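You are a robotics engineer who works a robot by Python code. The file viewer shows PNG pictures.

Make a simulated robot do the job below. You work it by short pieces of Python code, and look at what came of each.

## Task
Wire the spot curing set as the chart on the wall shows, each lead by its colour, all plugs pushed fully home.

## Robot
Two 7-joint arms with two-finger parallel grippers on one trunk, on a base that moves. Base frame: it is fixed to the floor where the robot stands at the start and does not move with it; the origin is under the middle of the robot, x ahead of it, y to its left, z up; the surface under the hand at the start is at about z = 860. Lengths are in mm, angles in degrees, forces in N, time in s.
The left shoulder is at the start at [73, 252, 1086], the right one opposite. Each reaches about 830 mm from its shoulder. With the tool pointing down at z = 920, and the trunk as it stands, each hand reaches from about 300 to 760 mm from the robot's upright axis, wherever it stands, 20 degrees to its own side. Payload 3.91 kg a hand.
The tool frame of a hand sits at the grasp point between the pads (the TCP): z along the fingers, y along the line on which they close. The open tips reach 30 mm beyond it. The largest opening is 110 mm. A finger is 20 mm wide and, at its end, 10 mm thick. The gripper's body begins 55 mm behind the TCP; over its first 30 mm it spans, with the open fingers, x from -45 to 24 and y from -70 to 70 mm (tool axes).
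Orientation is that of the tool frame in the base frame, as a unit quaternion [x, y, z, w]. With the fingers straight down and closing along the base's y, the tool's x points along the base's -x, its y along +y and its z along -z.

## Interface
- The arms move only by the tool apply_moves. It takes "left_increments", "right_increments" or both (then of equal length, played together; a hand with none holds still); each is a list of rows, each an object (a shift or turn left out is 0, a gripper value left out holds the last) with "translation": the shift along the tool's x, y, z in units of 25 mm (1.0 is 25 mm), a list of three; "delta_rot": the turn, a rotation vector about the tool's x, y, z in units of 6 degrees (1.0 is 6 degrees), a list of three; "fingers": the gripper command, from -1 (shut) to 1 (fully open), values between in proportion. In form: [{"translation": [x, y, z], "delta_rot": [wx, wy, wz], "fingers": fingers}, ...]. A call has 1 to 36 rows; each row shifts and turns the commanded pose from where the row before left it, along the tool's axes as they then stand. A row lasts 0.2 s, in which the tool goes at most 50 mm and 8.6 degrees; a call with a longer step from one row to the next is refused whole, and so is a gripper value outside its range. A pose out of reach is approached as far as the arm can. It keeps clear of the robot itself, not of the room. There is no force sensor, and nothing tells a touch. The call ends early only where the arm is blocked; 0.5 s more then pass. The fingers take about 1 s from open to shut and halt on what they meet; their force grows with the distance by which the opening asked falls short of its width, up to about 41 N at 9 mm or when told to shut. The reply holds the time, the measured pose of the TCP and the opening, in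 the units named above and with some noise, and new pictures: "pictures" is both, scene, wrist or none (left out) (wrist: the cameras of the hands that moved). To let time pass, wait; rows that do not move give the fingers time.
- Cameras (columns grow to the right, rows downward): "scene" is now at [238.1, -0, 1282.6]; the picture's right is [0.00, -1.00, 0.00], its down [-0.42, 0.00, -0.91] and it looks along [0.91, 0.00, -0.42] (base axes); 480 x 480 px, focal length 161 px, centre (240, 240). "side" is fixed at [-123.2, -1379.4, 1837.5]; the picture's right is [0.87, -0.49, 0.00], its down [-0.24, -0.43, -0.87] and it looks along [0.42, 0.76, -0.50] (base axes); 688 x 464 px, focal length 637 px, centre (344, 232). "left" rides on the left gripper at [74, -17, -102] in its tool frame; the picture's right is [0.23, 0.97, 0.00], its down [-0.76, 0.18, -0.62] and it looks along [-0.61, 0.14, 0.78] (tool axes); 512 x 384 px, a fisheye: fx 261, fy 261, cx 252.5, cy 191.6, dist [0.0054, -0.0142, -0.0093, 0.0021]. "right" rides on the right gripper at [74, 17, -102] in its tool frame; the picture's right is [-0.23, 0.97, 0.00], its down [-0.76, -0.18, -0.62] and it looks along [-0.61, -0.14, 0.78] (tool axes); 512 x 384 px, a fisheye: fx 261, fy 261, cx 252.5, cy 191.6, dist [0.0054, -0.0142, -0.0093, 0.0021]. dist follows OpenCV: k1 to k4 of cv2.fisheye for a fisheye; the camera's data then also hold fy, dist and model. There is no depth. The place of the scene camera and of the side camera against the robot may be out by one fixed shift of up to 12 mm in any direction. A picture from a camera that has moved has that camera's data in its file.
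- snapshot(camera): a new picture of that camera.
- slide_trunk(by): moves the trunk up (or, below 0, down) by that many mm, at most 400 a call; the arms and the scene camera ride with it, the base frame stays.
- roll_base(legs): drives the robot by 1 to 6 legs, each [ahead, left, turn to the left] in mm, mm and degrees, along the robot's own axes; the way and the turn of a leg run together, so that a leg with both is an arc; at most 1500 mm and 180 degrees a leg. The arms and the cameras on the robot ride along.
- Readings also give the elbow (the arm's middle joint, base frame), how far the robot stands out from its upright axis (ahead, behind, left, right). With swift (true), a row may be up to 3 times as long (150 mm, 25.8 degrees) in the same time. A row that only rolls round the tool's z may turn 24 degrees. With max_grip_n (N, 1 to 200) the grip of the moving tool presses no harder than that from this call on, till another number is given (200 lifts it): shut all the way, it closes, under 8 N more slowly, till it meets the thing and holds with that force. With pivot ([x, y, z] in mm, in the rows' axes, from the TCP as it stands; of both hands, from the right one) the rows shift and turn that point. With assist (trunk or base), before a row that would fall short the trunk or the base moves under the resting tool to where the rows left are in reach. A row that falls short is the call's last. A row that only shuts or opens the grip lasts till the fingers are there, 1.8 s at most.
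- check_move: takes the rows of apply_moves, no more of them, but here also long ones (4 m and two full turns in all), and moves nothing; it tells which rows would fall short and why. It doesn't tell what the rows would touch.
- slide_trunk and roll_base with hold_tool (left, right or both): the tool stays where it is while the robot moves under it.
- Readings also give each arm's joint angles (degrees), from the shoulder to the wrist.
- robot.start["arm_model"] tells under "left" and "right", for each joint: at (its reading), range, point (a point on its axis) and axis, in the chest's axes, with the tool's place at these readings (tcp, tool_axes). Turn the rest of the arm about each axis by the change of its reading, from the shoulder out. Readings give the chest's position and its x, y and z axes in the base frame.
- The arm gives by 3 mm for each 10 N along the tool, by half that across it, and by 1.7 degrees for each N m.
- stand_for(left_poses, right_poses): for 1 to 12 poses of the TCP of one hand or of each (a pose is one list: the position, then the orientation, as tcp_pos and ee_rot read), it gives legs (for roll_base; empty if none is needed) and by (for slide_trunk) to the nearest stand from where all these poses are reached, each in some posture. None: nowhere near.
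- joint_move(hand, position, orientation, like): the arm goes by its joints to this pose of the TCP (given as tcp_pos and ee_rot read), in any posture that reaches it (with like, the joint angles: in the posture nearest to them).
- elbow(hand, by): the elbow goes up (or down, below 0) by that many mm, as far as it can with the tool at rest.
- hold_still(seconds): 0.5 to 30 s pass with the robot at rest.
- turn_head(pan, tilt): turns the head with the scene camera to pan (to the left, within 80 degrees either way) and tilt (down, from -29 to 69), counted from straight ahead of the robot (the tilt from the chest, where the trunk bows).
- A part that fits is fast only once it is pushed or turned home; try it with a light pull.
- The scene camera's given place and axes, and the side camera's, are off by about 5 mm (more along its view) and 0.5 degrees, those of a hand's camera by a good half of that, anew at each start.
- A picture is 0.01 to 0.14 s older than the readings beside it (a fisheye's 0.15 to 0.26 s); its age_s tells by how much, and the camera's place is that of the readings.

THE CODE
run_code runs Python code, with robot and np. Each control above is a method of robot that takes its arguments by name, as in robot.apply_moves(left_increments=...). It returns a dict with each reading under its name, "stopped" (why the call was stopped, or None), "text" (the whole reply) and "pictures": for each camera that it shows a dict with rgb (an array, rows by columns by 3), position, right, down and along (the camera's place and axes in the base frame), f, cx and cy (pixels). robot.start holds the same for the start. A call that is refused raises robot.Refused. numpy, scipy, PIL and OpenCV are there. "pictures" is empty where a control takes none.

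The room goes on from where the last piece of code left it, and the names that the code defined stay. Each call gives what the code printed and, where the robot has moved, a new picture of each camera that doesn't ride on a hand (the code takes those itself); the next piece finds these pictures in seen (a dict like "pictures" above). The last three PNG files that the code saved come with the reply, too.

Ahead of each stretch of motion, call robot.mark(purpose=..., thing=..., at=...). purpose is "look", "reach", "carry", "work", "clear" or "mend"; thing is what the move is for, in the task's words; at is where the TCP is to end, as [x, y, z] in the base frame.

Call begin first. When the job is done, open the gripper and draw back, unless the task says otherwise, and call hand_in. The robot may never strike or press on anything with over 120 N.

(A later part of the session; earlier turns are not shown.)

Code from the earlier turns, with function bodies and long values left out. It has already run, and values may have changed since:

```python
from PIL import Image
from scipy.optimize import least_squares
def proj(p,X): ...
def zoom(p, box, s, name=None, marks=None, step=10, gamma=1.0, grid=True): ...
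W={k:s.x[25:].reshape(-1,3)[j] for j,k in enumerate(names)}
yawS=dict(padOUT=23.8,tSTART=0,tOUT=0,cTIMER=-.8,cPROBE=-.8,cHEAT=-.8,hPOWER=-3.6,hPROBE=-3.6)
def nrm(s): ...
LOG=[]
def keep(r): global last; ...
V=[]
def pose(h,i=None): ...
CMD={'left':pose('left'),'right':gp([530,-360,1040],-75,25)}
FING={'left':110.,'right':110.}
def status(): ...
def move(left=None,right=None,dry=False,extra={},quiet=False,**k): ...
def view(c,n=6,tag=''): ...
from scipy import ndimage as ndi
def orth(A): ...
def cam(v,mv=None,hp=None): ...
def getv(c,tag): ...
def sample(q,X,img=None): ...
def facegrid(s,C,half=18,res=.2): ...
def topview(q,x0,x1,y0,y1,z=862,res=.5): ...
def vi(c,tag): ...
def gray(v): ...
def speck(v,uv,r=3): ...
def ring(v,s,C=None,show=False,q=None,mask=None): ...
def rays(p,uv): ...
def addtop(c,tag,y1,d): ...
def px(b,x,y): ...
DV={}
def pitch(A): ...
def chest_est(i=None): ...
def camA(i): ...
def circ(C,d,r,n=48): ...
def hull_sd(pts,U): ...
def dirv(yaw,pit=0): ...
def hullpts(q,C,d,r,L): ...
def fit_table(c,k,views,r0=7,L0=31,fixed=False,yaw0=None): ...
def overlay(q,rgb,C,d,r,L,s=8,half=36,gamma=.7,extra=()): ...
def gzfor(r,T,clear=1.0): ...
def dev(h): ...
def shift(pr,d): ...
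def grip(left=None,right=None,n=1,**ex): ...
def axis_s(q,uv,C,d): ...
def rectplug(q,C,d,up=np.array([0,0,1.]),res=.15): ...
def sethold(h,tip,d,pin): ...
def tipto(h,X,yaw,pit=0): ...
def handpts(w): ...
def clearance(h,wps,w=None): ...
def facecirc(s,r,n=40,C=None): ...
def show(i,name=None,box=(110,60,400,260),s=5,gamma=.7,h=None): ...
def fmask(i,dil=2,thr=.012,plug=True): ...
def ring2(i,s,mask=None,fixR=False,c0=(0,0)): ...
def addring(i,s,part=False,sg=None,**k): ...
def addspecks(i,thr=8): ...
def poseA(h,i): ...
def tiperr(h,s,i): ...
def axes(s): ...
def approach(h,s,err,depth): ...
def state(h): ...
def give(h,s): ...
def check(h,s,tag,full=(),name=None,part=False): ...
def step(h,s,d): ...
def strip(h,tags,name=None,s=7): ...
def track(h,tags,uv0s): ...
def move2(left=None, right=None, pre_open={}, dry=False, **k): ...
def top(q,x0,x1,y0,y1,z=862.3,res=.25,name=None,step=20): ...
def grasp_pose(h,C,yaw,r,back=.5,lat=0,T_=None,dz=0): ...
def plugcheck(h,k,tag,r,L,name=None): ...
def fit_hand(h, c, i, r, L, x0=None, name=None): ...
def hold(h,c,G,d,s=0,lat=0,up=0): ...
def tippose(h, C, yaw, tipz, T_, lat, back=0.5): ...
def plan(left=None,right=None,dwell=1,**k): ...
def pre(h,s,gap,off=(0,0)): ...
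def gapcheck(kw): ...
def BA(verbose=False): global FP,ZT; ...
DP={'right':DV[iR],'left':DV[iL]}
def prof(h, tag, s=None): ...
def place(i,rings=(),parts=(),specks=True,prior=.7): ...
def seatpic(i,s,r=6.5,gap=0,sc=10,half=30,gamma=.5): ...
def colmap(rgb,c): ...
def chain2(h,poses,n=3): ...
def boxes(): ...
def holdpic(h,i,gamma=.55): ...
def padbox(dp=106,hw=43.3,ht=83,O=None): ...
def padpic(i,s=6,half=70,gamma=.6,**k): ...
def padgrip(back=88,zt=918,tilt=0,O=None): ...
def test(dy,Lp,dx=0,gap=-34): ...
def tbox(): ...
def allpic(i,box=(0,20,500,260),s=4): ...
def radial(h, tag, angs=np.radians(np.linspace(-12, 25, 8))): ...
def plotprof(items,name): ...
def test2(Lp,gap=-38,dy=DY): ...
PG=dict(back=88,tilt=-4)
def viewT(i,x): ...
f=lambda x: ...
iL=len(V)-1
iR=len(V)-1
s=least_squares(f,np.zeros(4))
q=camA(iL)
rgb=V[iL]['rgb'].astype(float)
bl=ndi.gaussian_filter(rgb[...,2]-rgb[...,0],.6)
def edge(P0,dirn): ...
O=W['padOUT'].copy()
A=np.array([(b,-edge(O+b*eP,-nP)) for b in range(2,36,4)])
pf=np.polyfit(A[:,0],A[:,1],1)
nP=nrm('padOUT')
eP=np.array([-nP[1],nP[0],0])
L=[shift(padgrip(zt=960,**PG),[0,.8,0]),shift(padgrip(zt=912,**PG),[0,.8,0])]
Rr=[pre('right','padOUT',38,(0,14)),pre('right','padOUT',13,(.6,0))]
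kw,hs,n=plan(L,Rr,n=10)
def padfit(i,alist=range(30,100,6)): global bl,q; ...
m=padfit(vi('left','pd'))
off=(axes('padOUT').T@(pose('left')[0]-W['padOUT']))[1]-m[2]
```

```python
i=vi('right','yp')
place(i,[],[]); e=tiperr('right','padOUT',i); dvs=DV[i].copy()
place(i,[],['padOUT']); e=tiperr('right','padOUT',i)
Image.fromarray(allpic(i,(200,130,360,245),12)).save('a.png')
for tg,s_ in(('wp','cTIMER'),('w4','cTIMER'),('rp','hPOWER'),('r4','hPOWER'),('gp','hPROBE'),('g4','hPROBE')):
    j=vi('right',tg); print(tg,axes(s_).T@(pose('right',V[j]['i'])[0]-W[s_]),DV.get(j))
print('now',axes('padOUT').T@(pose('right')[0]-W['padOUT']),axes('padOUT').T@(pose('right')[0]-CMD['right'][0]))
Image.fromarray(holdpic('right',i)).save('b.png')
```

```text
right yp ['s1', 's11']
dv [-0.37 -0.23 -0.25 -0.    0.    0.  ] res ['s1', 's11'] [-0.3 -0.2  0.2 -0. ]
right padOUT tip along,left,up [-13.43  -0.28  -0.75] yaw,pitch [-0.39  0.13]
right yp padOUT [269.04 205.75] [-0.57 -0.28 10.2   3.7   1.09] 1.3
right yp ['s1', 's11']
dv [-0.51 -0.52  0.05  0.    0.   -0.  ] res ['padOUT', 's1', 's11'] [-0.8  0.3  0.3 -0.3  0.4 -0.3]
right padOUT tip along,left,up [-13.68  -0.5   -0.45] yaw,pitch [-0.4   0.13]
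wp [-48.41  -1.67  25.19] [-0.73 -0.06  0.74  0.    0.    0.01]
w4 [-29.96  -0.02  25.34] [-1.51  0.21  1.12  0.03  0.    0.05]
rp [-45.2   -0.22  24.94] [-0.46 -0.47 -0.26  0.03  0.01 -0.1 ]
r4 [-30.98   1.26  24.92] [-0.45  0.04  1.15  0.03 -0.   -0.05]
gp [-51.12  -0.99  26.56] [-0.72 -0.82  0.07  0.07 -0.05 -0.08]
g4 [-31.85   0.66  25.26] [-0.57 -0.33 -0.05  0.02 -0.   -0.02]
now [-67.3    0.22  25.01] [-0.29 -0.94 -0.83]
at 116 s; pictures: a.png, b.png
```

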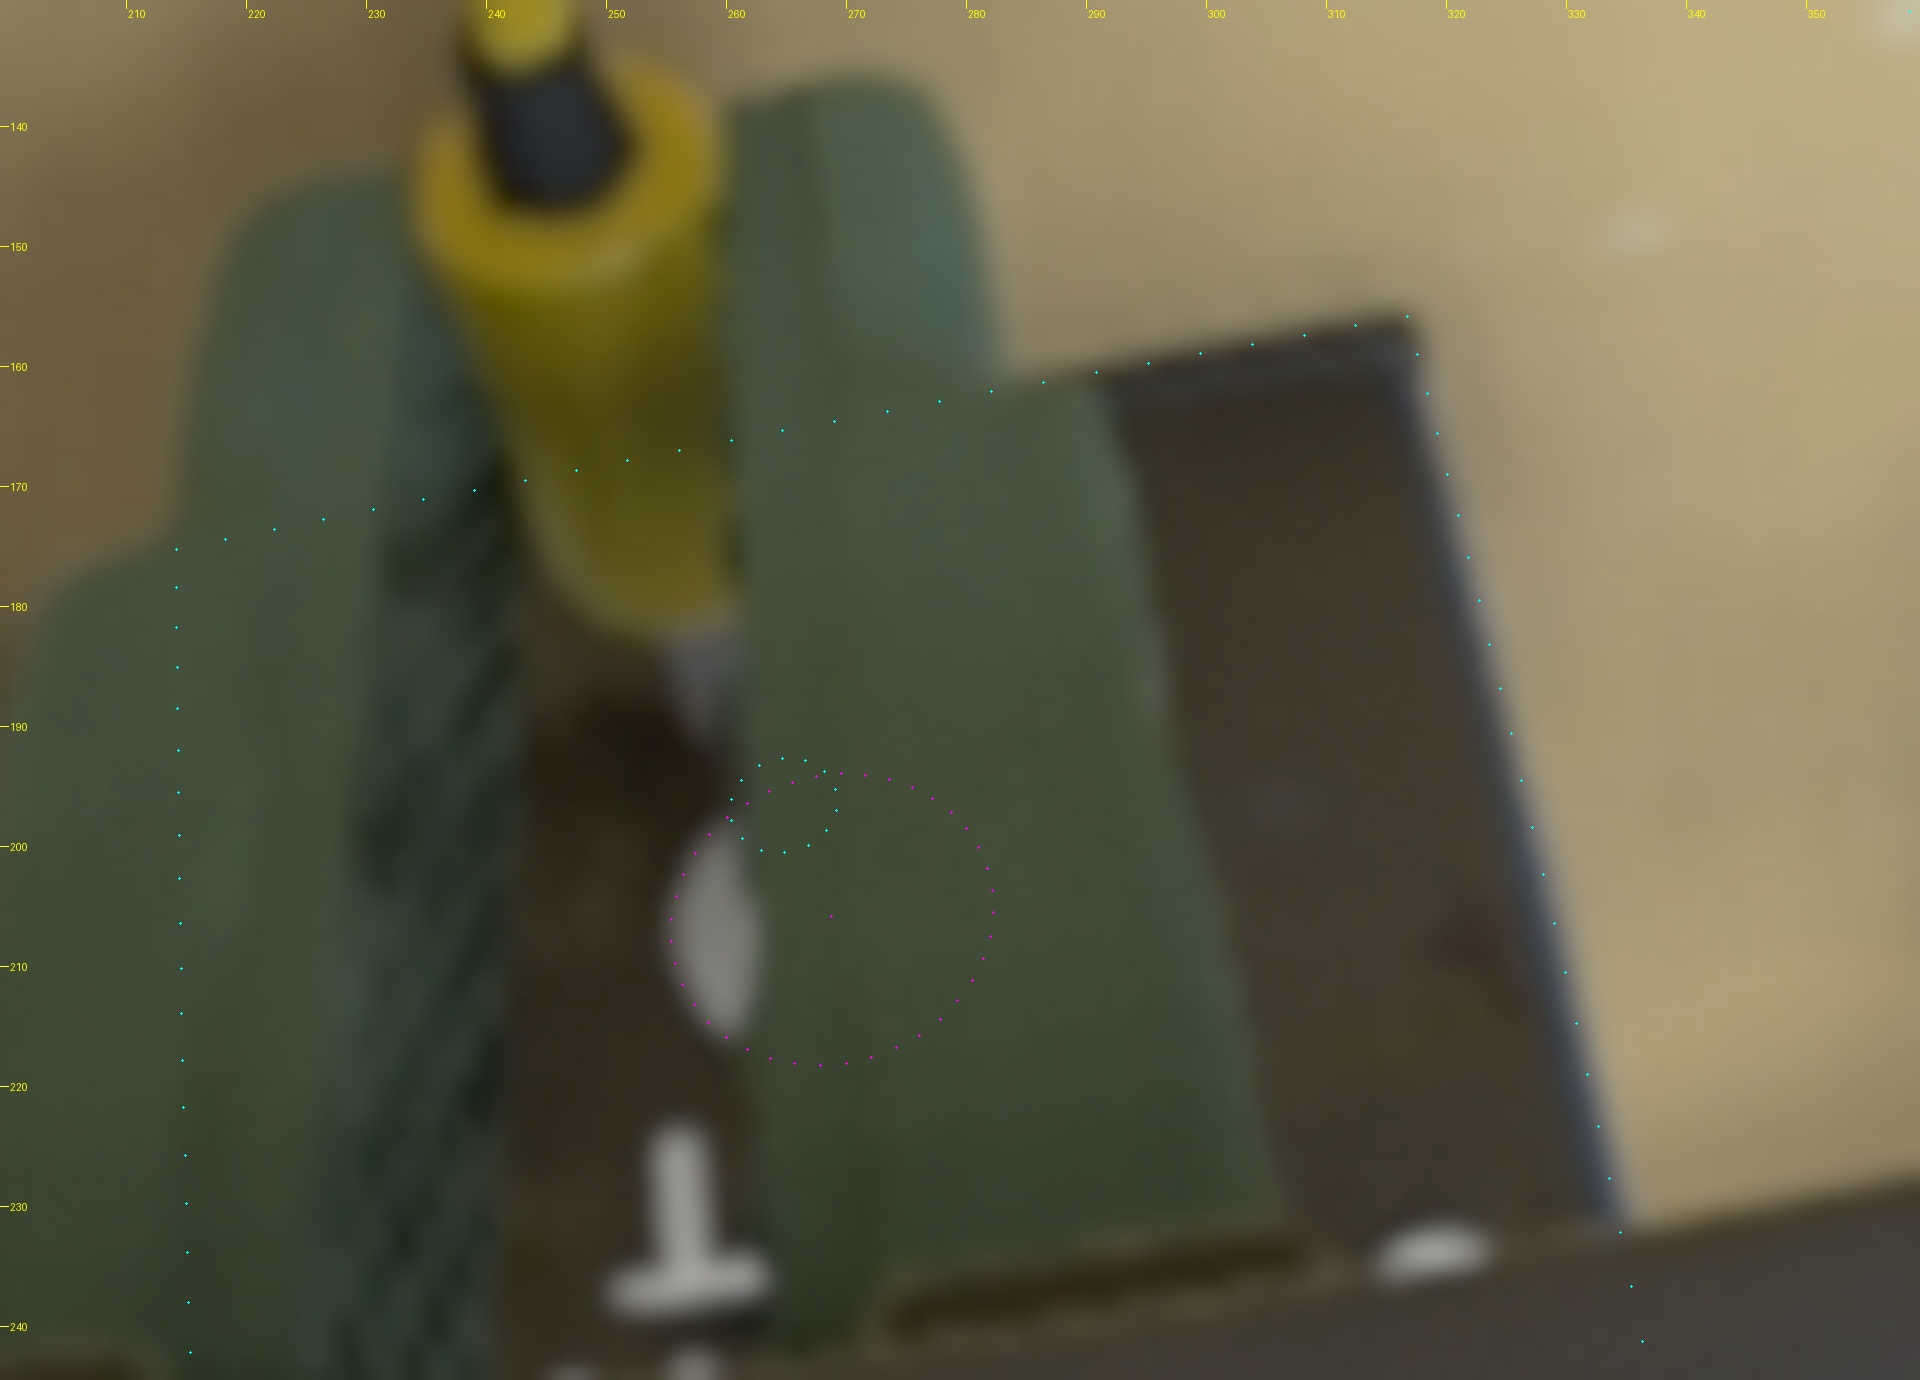

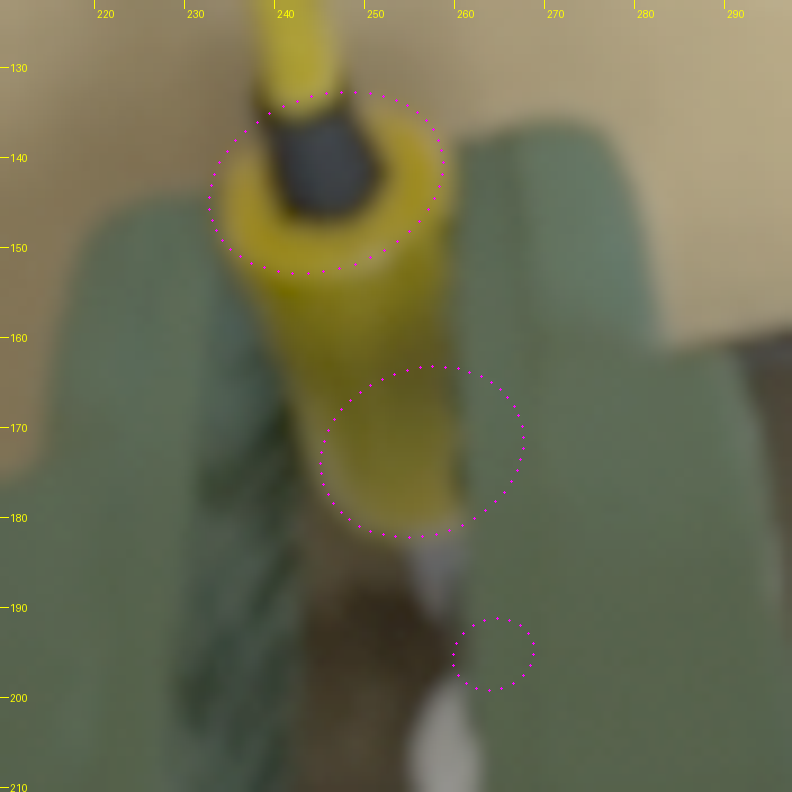

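```python
S0={h:state(h) for h in CMD}; DP['right']=DV[i]
w=approach('right','padOUT',np.array([e[0],-.15,-.7]),6)
robot.mark(purpose='work',thing='yellow plug into START PAD OUT',at=[float(x) for x in (w[-1][0]+24*nP)])
move(right=w,n=6,dwell=2)
give('right','padOUT'); give('left','padOUT'); e2=check('right','padOUT','y4',[],'a.png',part=True)
strip('right',['yp','y4'],'b.png')
```

```text
6 rows
left pos [673.2  219.39 941.78] dev(world) [ 0.27 -0.05 -0.15] rot [ 0.03 -0.03  0.04] w 90.0 q [131.8, 18.0, -105.9, 53.5, 109.2, -88.7, 56.5] read-fk [ 0.1  -0.89  0.52]
right pos [546.2  164.88 925.31] dev(world) [ 0.15 -0.94 -1.23] rot [ 0.02 -0.18 -0.22] w 12.5 q [132.1, -3.8, -100.8, 80.8, -94.9, 71.2, -115.9] read-fk [-1.4   0.62 -0.31]
t 117.4 stopped None chest [75.9, 41.0, 1096.8] [0.8601, 0.0016, -0.5101] [-351.0, 163.0]
right lag along,left,up [ 0.06  0.02 -0.41] rot [ 0.02 -0.18 -0.22]
left lag along,left,up [0.32 0.18 0.29] rot [ 0.03 -0.03  0.04]
right y4 padOUT [263.7  192.36] [-0.53 -0.37 10.2   3.7   1.1 ] 1.5
dv [-0.48 -0.65  0.06  0.    0.   -0.01]
right padOUT tip along,left,up [ 6.06 -0.27 -0.11] yaw,pitch [-0.23  0.17]
at 117 s; pictures: scene, side, a.png, b.png
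```

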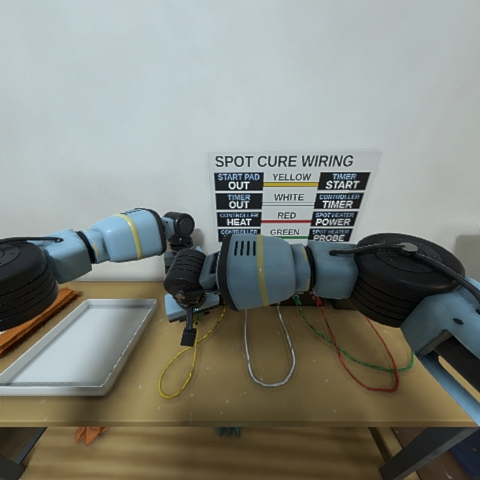

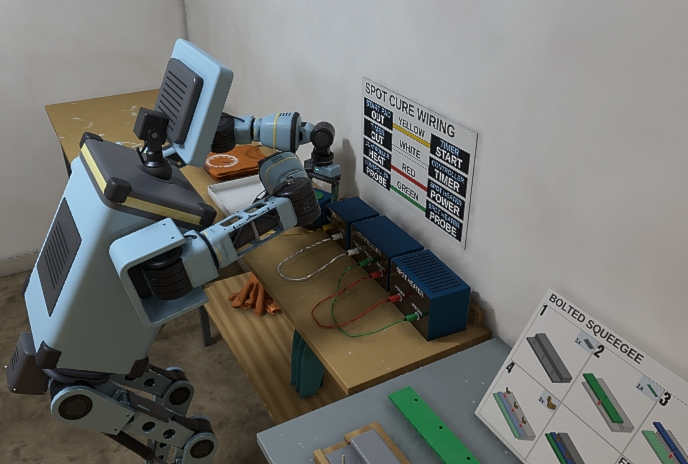

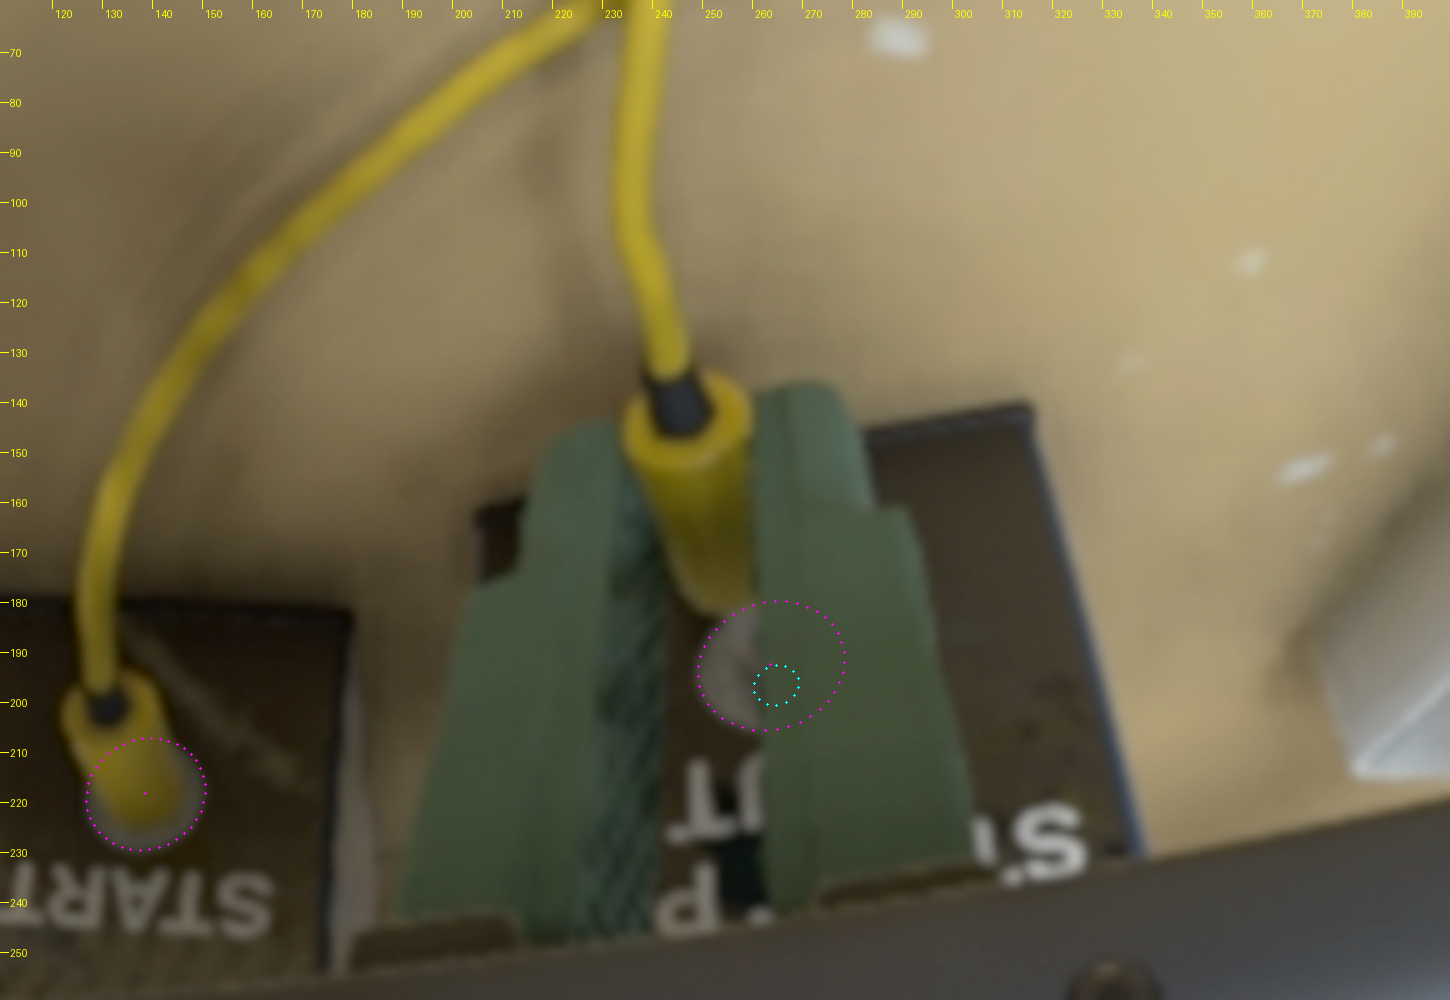

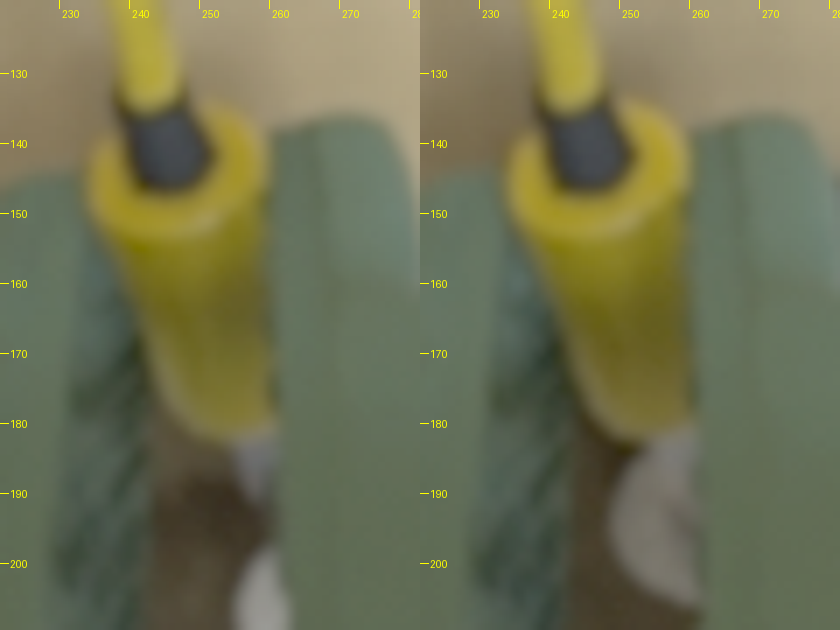

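```python
S0={h:state(h) for h in CMD}; DP['right']=DV[vi('right','y4')]
move(right=step('right','padOUT',[31.5,.1,0]),n=8,dwell=2)
give('right','padOUT'); give('left','padOUT'); view('right',8,'y6'); view('left',4,'y6p')
strip('right',['y4','y6','r7','g7'],'b.png'); plotprof([('right','y4'),('right','y6'),('right','r7'),('right','g7')],'c.png')
Image.fromarray(np.hstack([V[-1]['rgb'],V[-2]['rgb']])).resize((1920,720),Image.BICUBIC).save('a.png'); padfit(len(V)-1)
```

```text
8 rows
left pos [674.3  220.98 941.82] dev(world) [ 1.37  1.54 -0.11] rot [ 0.03 -0.05  0.62] w 90.0 q [131.7, 18.0, -105.9, 53.1, 109.2, -88.7, 56.7] read-fk [ 0.2  -0.38 -0.62]
right pos [568.93 176.38 925.84] dev(world) [-6.05 -1.91 -0.7 ] rot [-0.46  0.71 -0.08] w 12.5 q [130.7, -7.2, -100.2, 71.6, -93.0, 71.9, -122.3] read-fk [ 0.67 -0.58 -0.14]
t 119.5 stopped None chest [74.5, 41.7, 1097.1] [0.8603, 0.0018, -0.5098] [-351.0, 163.0]
right lag along,left,up [-6.07  1.54  0.53] rot [-0.46  0.71 -0.08]
left lag along,left,up [1.64 1.03 0.04] rot [ 0.03 -0.05  0.62]
sides yaw,at0,at88 [[-0.21, 46.49, 46.17], [1.5, -44.69, -42.38]] mid [0.65 0.9  1.89] back yaw 0.41 112.15
at 120 s; pictures: scene, side, b.png, c.png, a.png
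```

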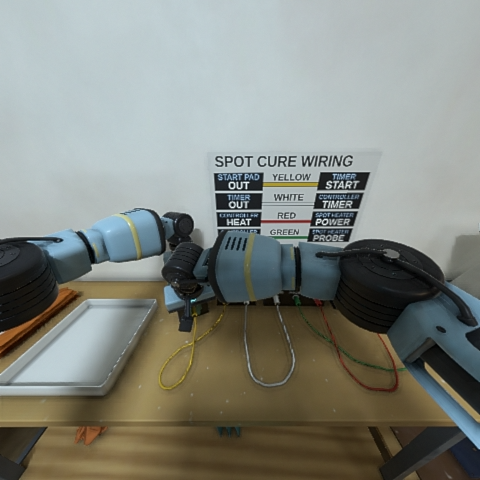

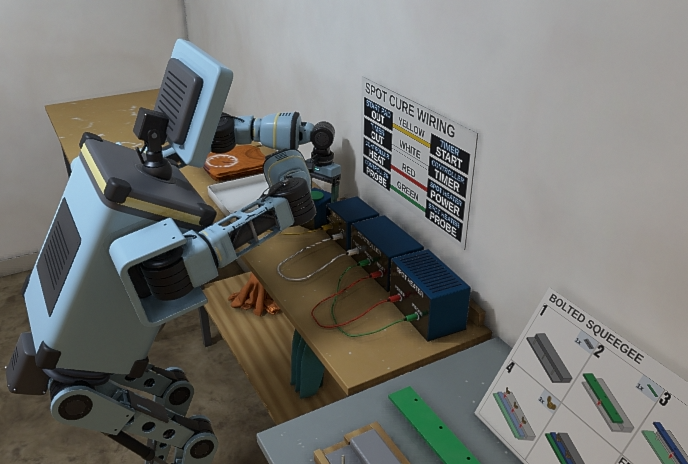

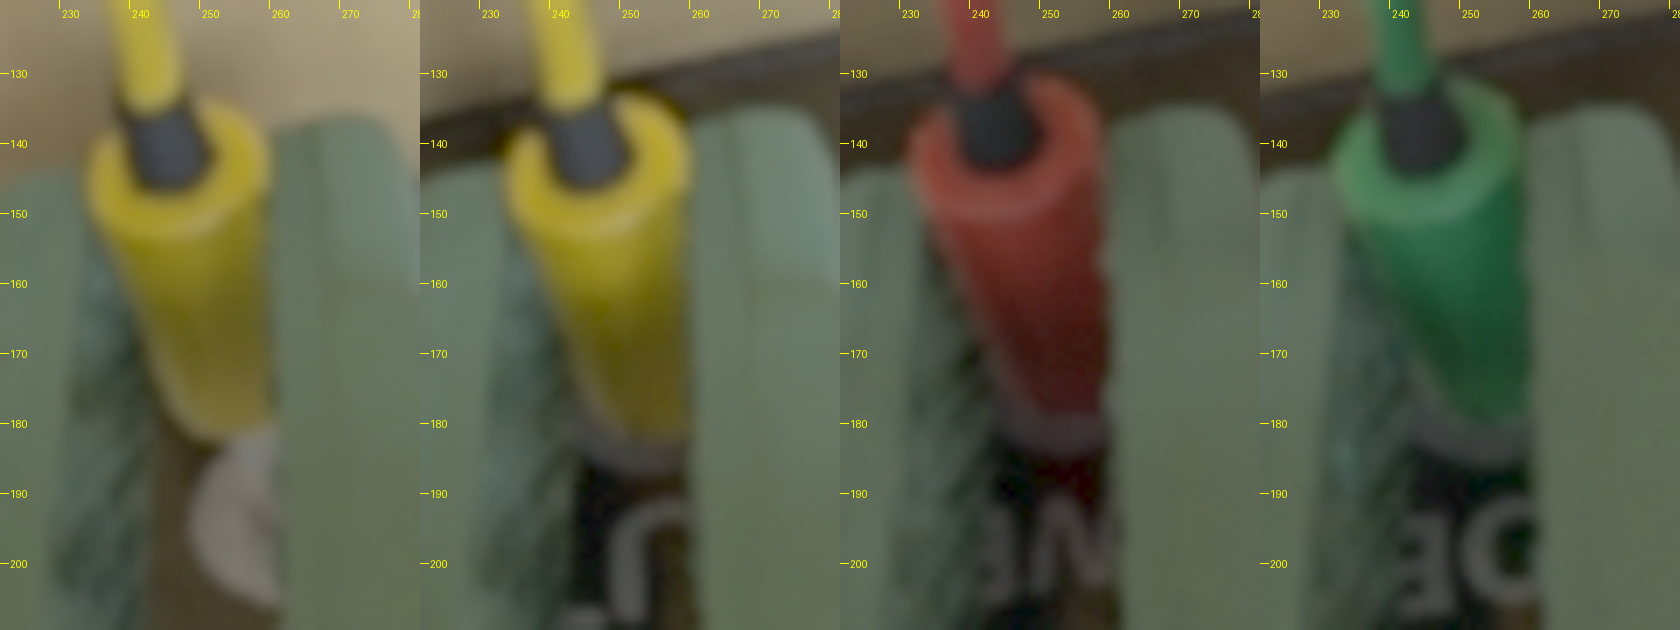

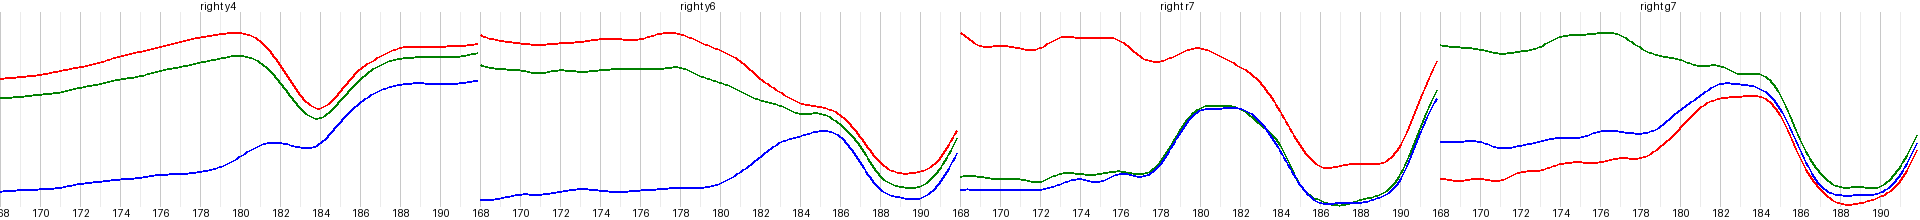

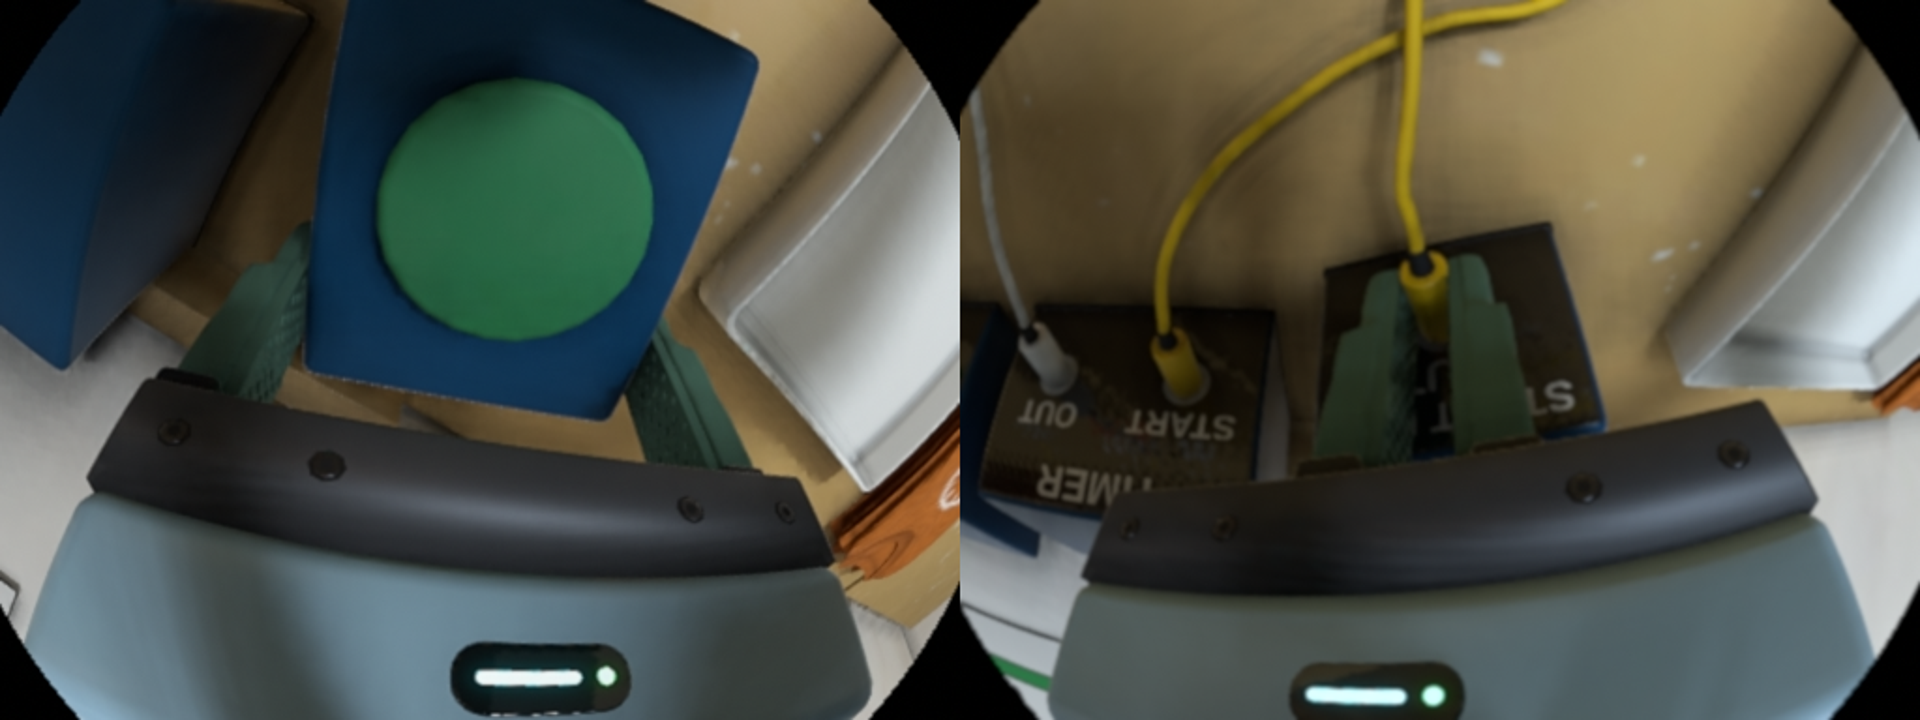

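```python
move(right=step('right','padOUT',[3.5,0,0]),n=3,dwell=2)
give('right','padOUT'); give('left','padOUT'); view('right',10,'y6b')
strip('right',['y6','y6b','r7','g7'],'b.png'); plotprof([('right','y6'),('right','y6b'),('right','r7'),('right','g7')],'c.png')
```

```text
3 rows
left pos [675.39 222.79 941.73] dev(world) [ 2.46  3.35 -0.19] rot [ 0.17 -0.15  0.92] w 90.0 q [131.7, 18.0, -106.0, 52.8, 109.1, -88.7, 56.7] read-fk [ 0.31 -0.49 -1.33]
right pos [570.97 177.12 926.76] dev(world) [-7.23 -2.55  0.22] rot [-0.54  0.95  0.12] w 12.5 q [130.6, -7.5, -100.0, 70.6, -92.6, 72.1, -123.3] read-fk [ 0.03 -0.82 -0.76]
t 120.6 stopped None chest [74.4, 41.9, 1097.1] [0.8603, 0.0017, -0.5097] [-351.0, 163.0]
right lag along,left,up [-7.42  1.42  1.45] rot [-0.54  0.95  0.12]
left lag along,left,up [ 3.35  2.27 -0.05] rot [ 0.17 -0.15  0.92]
at 121 s; pictures: scene, side, b.png, c.png
```

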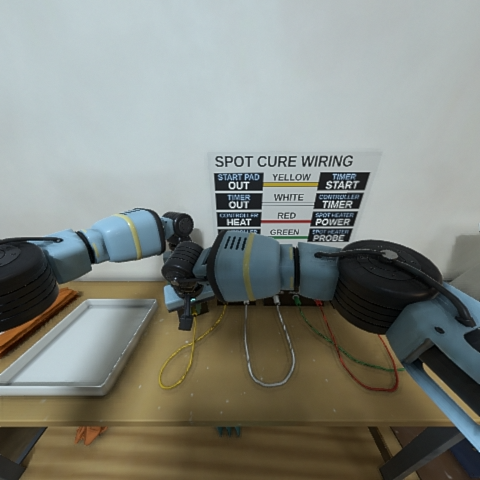

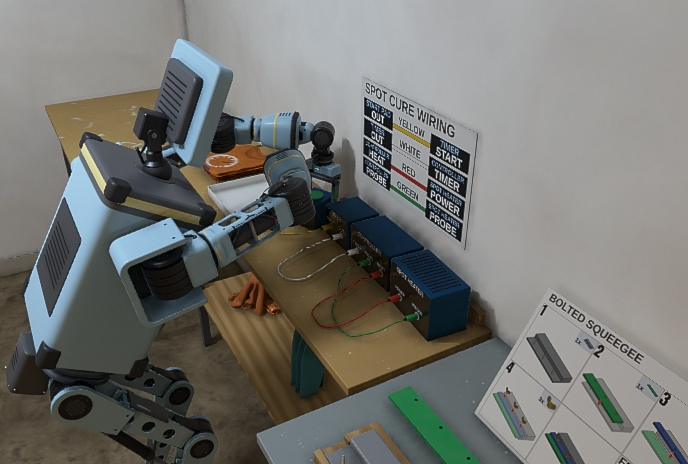

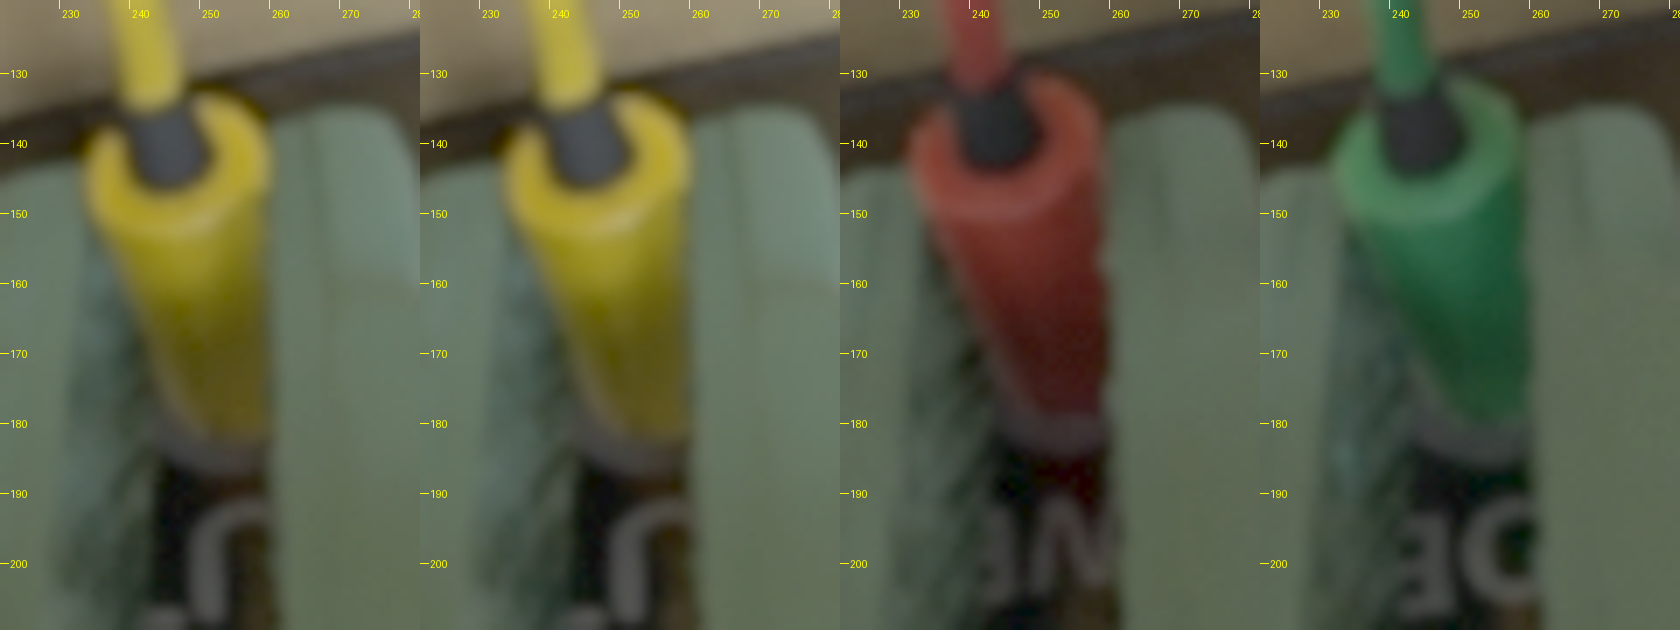

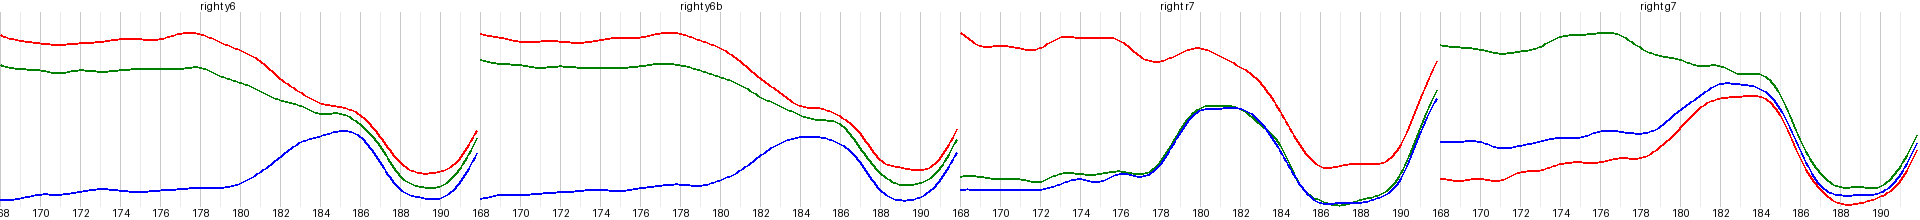

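```python
def reg(a,b,box):
    x0,y0,x1,y1=box; yy,xx=np.mgrid[y0:y1,x0:x1].astype(float); A=ndi.gaussian_filter(a['rgb'].astype(float),(.6,.6,0)); B=ndi.gaussian_filter(b['rgb'].astype(float),(.6,.6,0))
    def r(x): return np.concatenate([(ndi.map_coordinates(B[...,c],[yy+x[1],xx+x[0]],order=3)*x[2]+x[3]-A[y0:y1,x0:x1,c]).ravel() for c in range(3)])
    s=least_squares(r,[0,0,1,0],diff_step=None,x_scale=[1,1,.1,5]); return s.x[:2].round(2)
a,b=getv('right','y6'),getv('right','y6b')
print('boot',reg(a,b,(236,136,258,154)),'ring edge',reg(a,b,(246,184,258,190)),'text',reg(a,b,(245,190,258,210)),'bottom edge',reg(a,b,(200,135,232,146)),'STA',reg(a,b,(300,195,330,222)))
a,b=getv('left','y6'),getv('left','y6b'); print('left boot',reg(a,b,(248,130,270,148)),'text',reg(a,b,(247,186,260,204)))
a,b,c=[getv('right',t) for t in('g5','g6','g7')]
print('green boot',reg(a,b,(236,134,258,152)),reg(b,c,(236,134,258,152)),'text',reg(a,b,(245,189,258,210)),reg(b,c,(245,189,258,210)))
for h,ts in(('left',('gp','g4','g5','g6','g7','rp','r4','r6','r7','wp','w4','w6','w7','yp','y4','y6','y6b','y7')),('right',('gp','g4','g5','g6','g7','rp','r4','r5','r6','r7','r8','wp','w4','w6','w7','yp','y4','y6','y6b'))):
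    for t in ts:
        j=vi(h,t); p,R=pose(h,V[j]['i']); print(h,t,'x',p[0].round(1),'z',p[2].round(1),'tilt',np.degrees(np.arccos(-R[2,2])).round(2),'t',V[j]['read']['clock'])
Image.fromarray(np.vstack([np.array(zoom(getv('right',t),(120,30,400,215),3,gamma=.6)) for t in('g4','g5','g6','g7')])).save('a.png')
Image.fromarray(np.array(zoom(getv('left','ph0'),(200,0,330,100),12,gamma=.7))).save('b.png')
```

```text
boot [-0.02 -0.14] ring edge [-0.51 -0.05] text [-0.01 -0.03] bottom edge [0.46 0.11] STA [ 0.06 -0.28]
left boot [ 0.01 -0.  ] text [ 0.68 -1.69]
green boot [-0.03  0.02] [ 0.04 -0.06] text [-0.44 -0.78] [0.17 0.14]
left gp x 584.1 z 926.4 tilt 20.48 t 19.2
left g4 x 598.3 z 924.6 tilt 20.25 t 21.1
left g5 x 602.8 z 925.4 tilt 20.02 t 22.5
left g6 x 611.4 z 926.3 tilt 19.45 t 23.7
left g7 x 608.7 z 924.9 tilt 20.19 t 25.3
left rp x 585.0 z 925.0 tilt 19.89 t 55.5
left r4 x 601.6 z 925.1 tilt 19.76 t 57.2
left r6 x 610.3 z 926.4 tilt 19.14 t 58.7
left r7 x 608.0 z 924.2 tilt 20.12 t 59.6
left wp x 587.0 z 926.1 tilt 20.09 t 72.6
left w4 x 605.1 z 926.3 tilt 20.04 t 74.4
left w6 x 614.9 z 927.7 tilt 19.17 t 75.8
left w7 x 612.6 z 925.8 tilt 19.96 t 76.7
left yp x 569.3 z 925.5 tilt 19.68 t 99.0
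left y4 x 587.2 z 925.1 tilt 19.66 t 100.9
left y6 x 612.5 z 926.1 tilt 19.09 t 102.9
left y6b x 614.4 z 926.2 tilt 18.89 t 104.1
left y7 x 612.6 z 924.6 tilt 19.68 t 105.2
right gp x 559.9 z 926.5 tilt 20.28 t 19.2
right g4 x 579.2 z 925.3 tilt 20.07 t 21.1
right g5 x 587.9 z 925.8 tilt 19.81 t 22.5
right g6 x 589.8 z 926.0 tilt 19.85 t 23.7
right g7 x 586.9 z 924.5 tilt 20.49 t 25.3
right rp x 571.4 z 924.9 tilt 20.04 t 44.5
right r4 x 585.7 z 924.9 tilt 19.77 t 45.9
right r5 x 588.6 z 925.7 tilt 19.61 t 46.9
right r6 x 595.4 z 926.4 tilt 19.3 t 48.1
right r7 x 596.5 z 926.4 tilt 19.25 t 48.7
right r8 x 597.3 z 926.8 tilt 19.04 t 49.4
right wp x 586.5 z 925.2 tilt 19.98 t 81.7
right w4 x 605.0 z 925.4 tilt 19.91 t 83.5
right w6 x 614.3 z 927.2 tilt 19.5 t 85.0
right w7 x 612.4 z 925.7 tilt 20.27 t 85.9
right yp x 528.0 z 924.7 tilt 19.96 t 115.7
right y4 x 546.1 z 925.1 tilt 20.0 t 117.4
right y6 x 568.9 z 925.7 tilt 18.99 t 119.5
right y6b x 571.0 z 926.8 tilt 18.73 t 120.6
at 121 s; pictures: b.png
```

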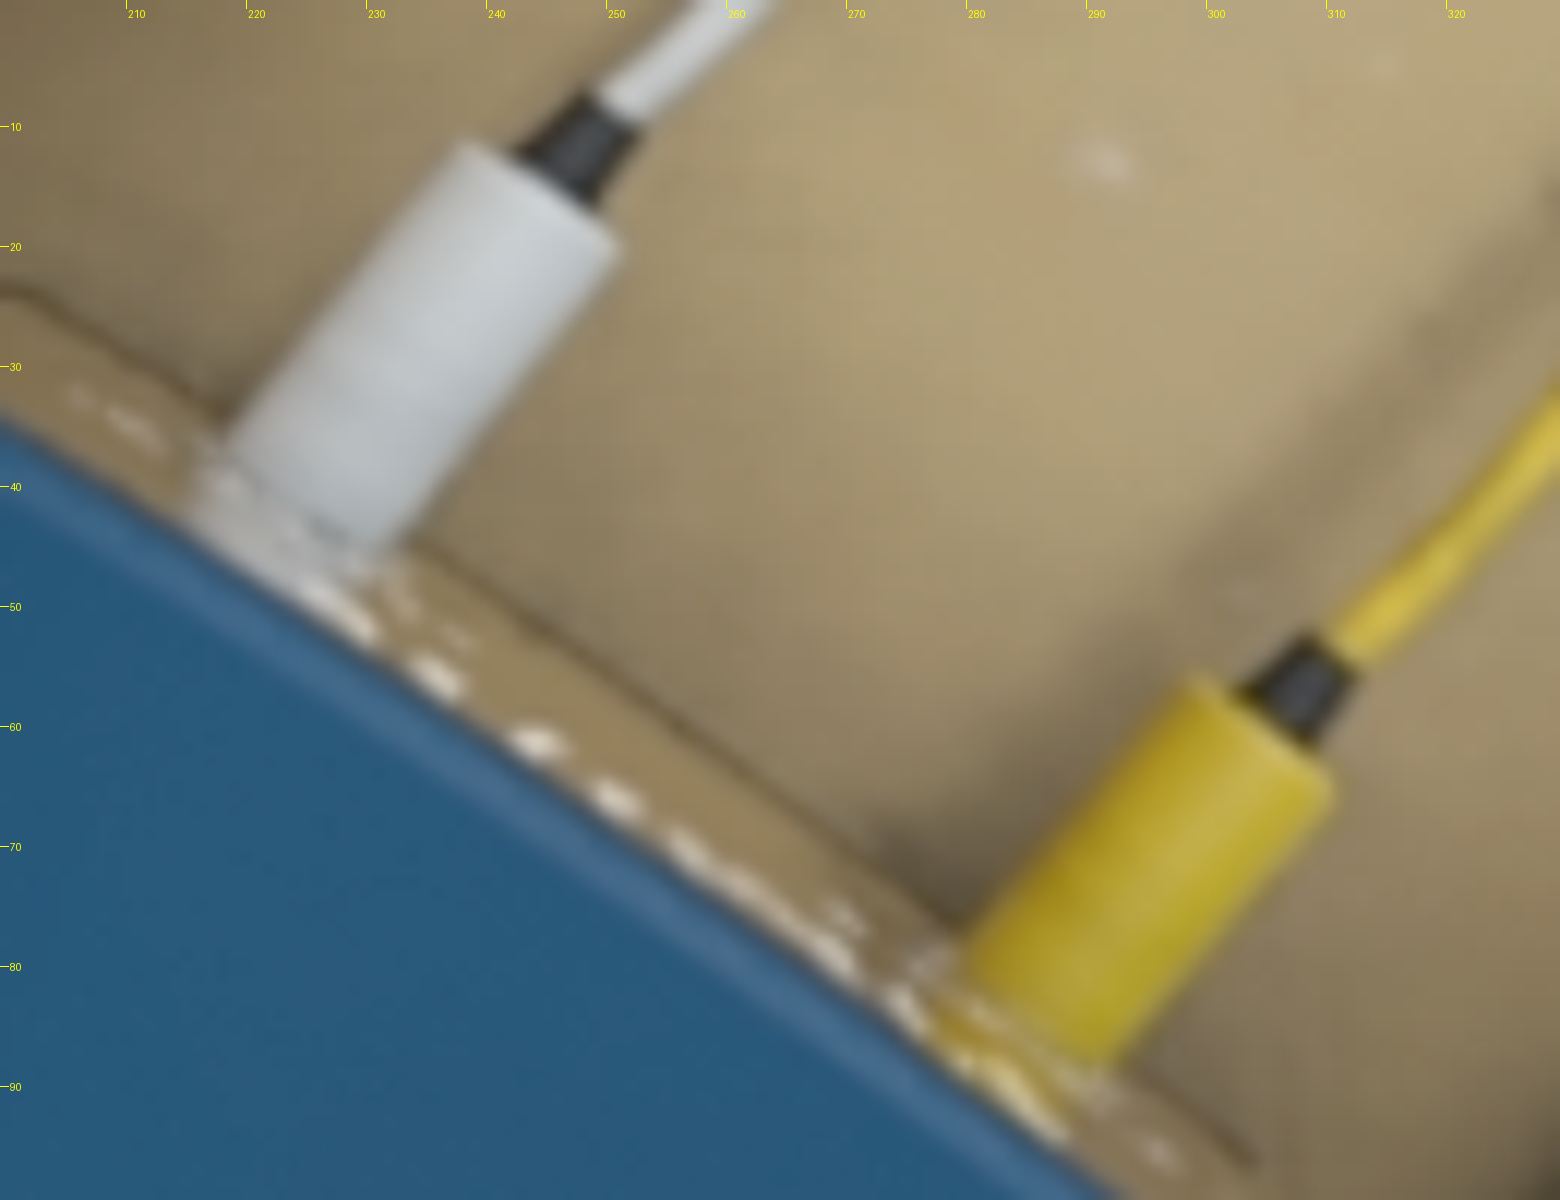

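```python
move(right=step('right','padOUT',[-14.5,0,0]),n=4,dwell=2)
give('right','padOUT'); give('left','padOUT'); view('right',10,'y7')
a,b=getv('right','y6b'),getv('right','y7')
print('boot',reg(a,b,(236,136,258,154)),'ring edge',reg(a,b,(246,184,258,190)),'text',reg(a,b,(245,190,258,210)))
strip('right',['y6','y6b','y7','r8'],'b.png'); plotprof([('right','y6b'),('right','y7'),('right','r7'),('right','r8')],'c.png')
```

```text
4 rows
left pos [672.4  219.58 941.44] dev(world) [-0.52  0.14 -0.49] rot [0.03 0.02 0.36] w 90.0 q [131.9, 18.2, -105.9, 53.9, 109.2, -88.7, 57.0] read-fk [0.8  0.32 0.16]
right pos [566.45 174.11 925.22] dev(world) [ 1.59  0.14 -1.31] rot [ 0.3  -0.52 -0.03] w 12.5 q [131.0, -6.0, -100.4, 74.4, -94.6, 70.8, -120.2] read-fk [0.85 0.19 0.98]
t 121.9 stopped None chest [76.4, 42.7, 1097.9] [0.8599, 0.0013, -0.5105] [-351.0, 163.0]
right lag along,left,up [ 1.75  0.43 -0.08] rot [ 0.3  -0.52 -0.03]
left lag along,left,up [-0.66  0.49 -0.34] rot [0.03 0.02 0.36]
boot [0.03 0.57] ring edge [0.93 0.08] text [0.87 0.33]
at 122 s; pictures: scene, side, b.png, c.png
```

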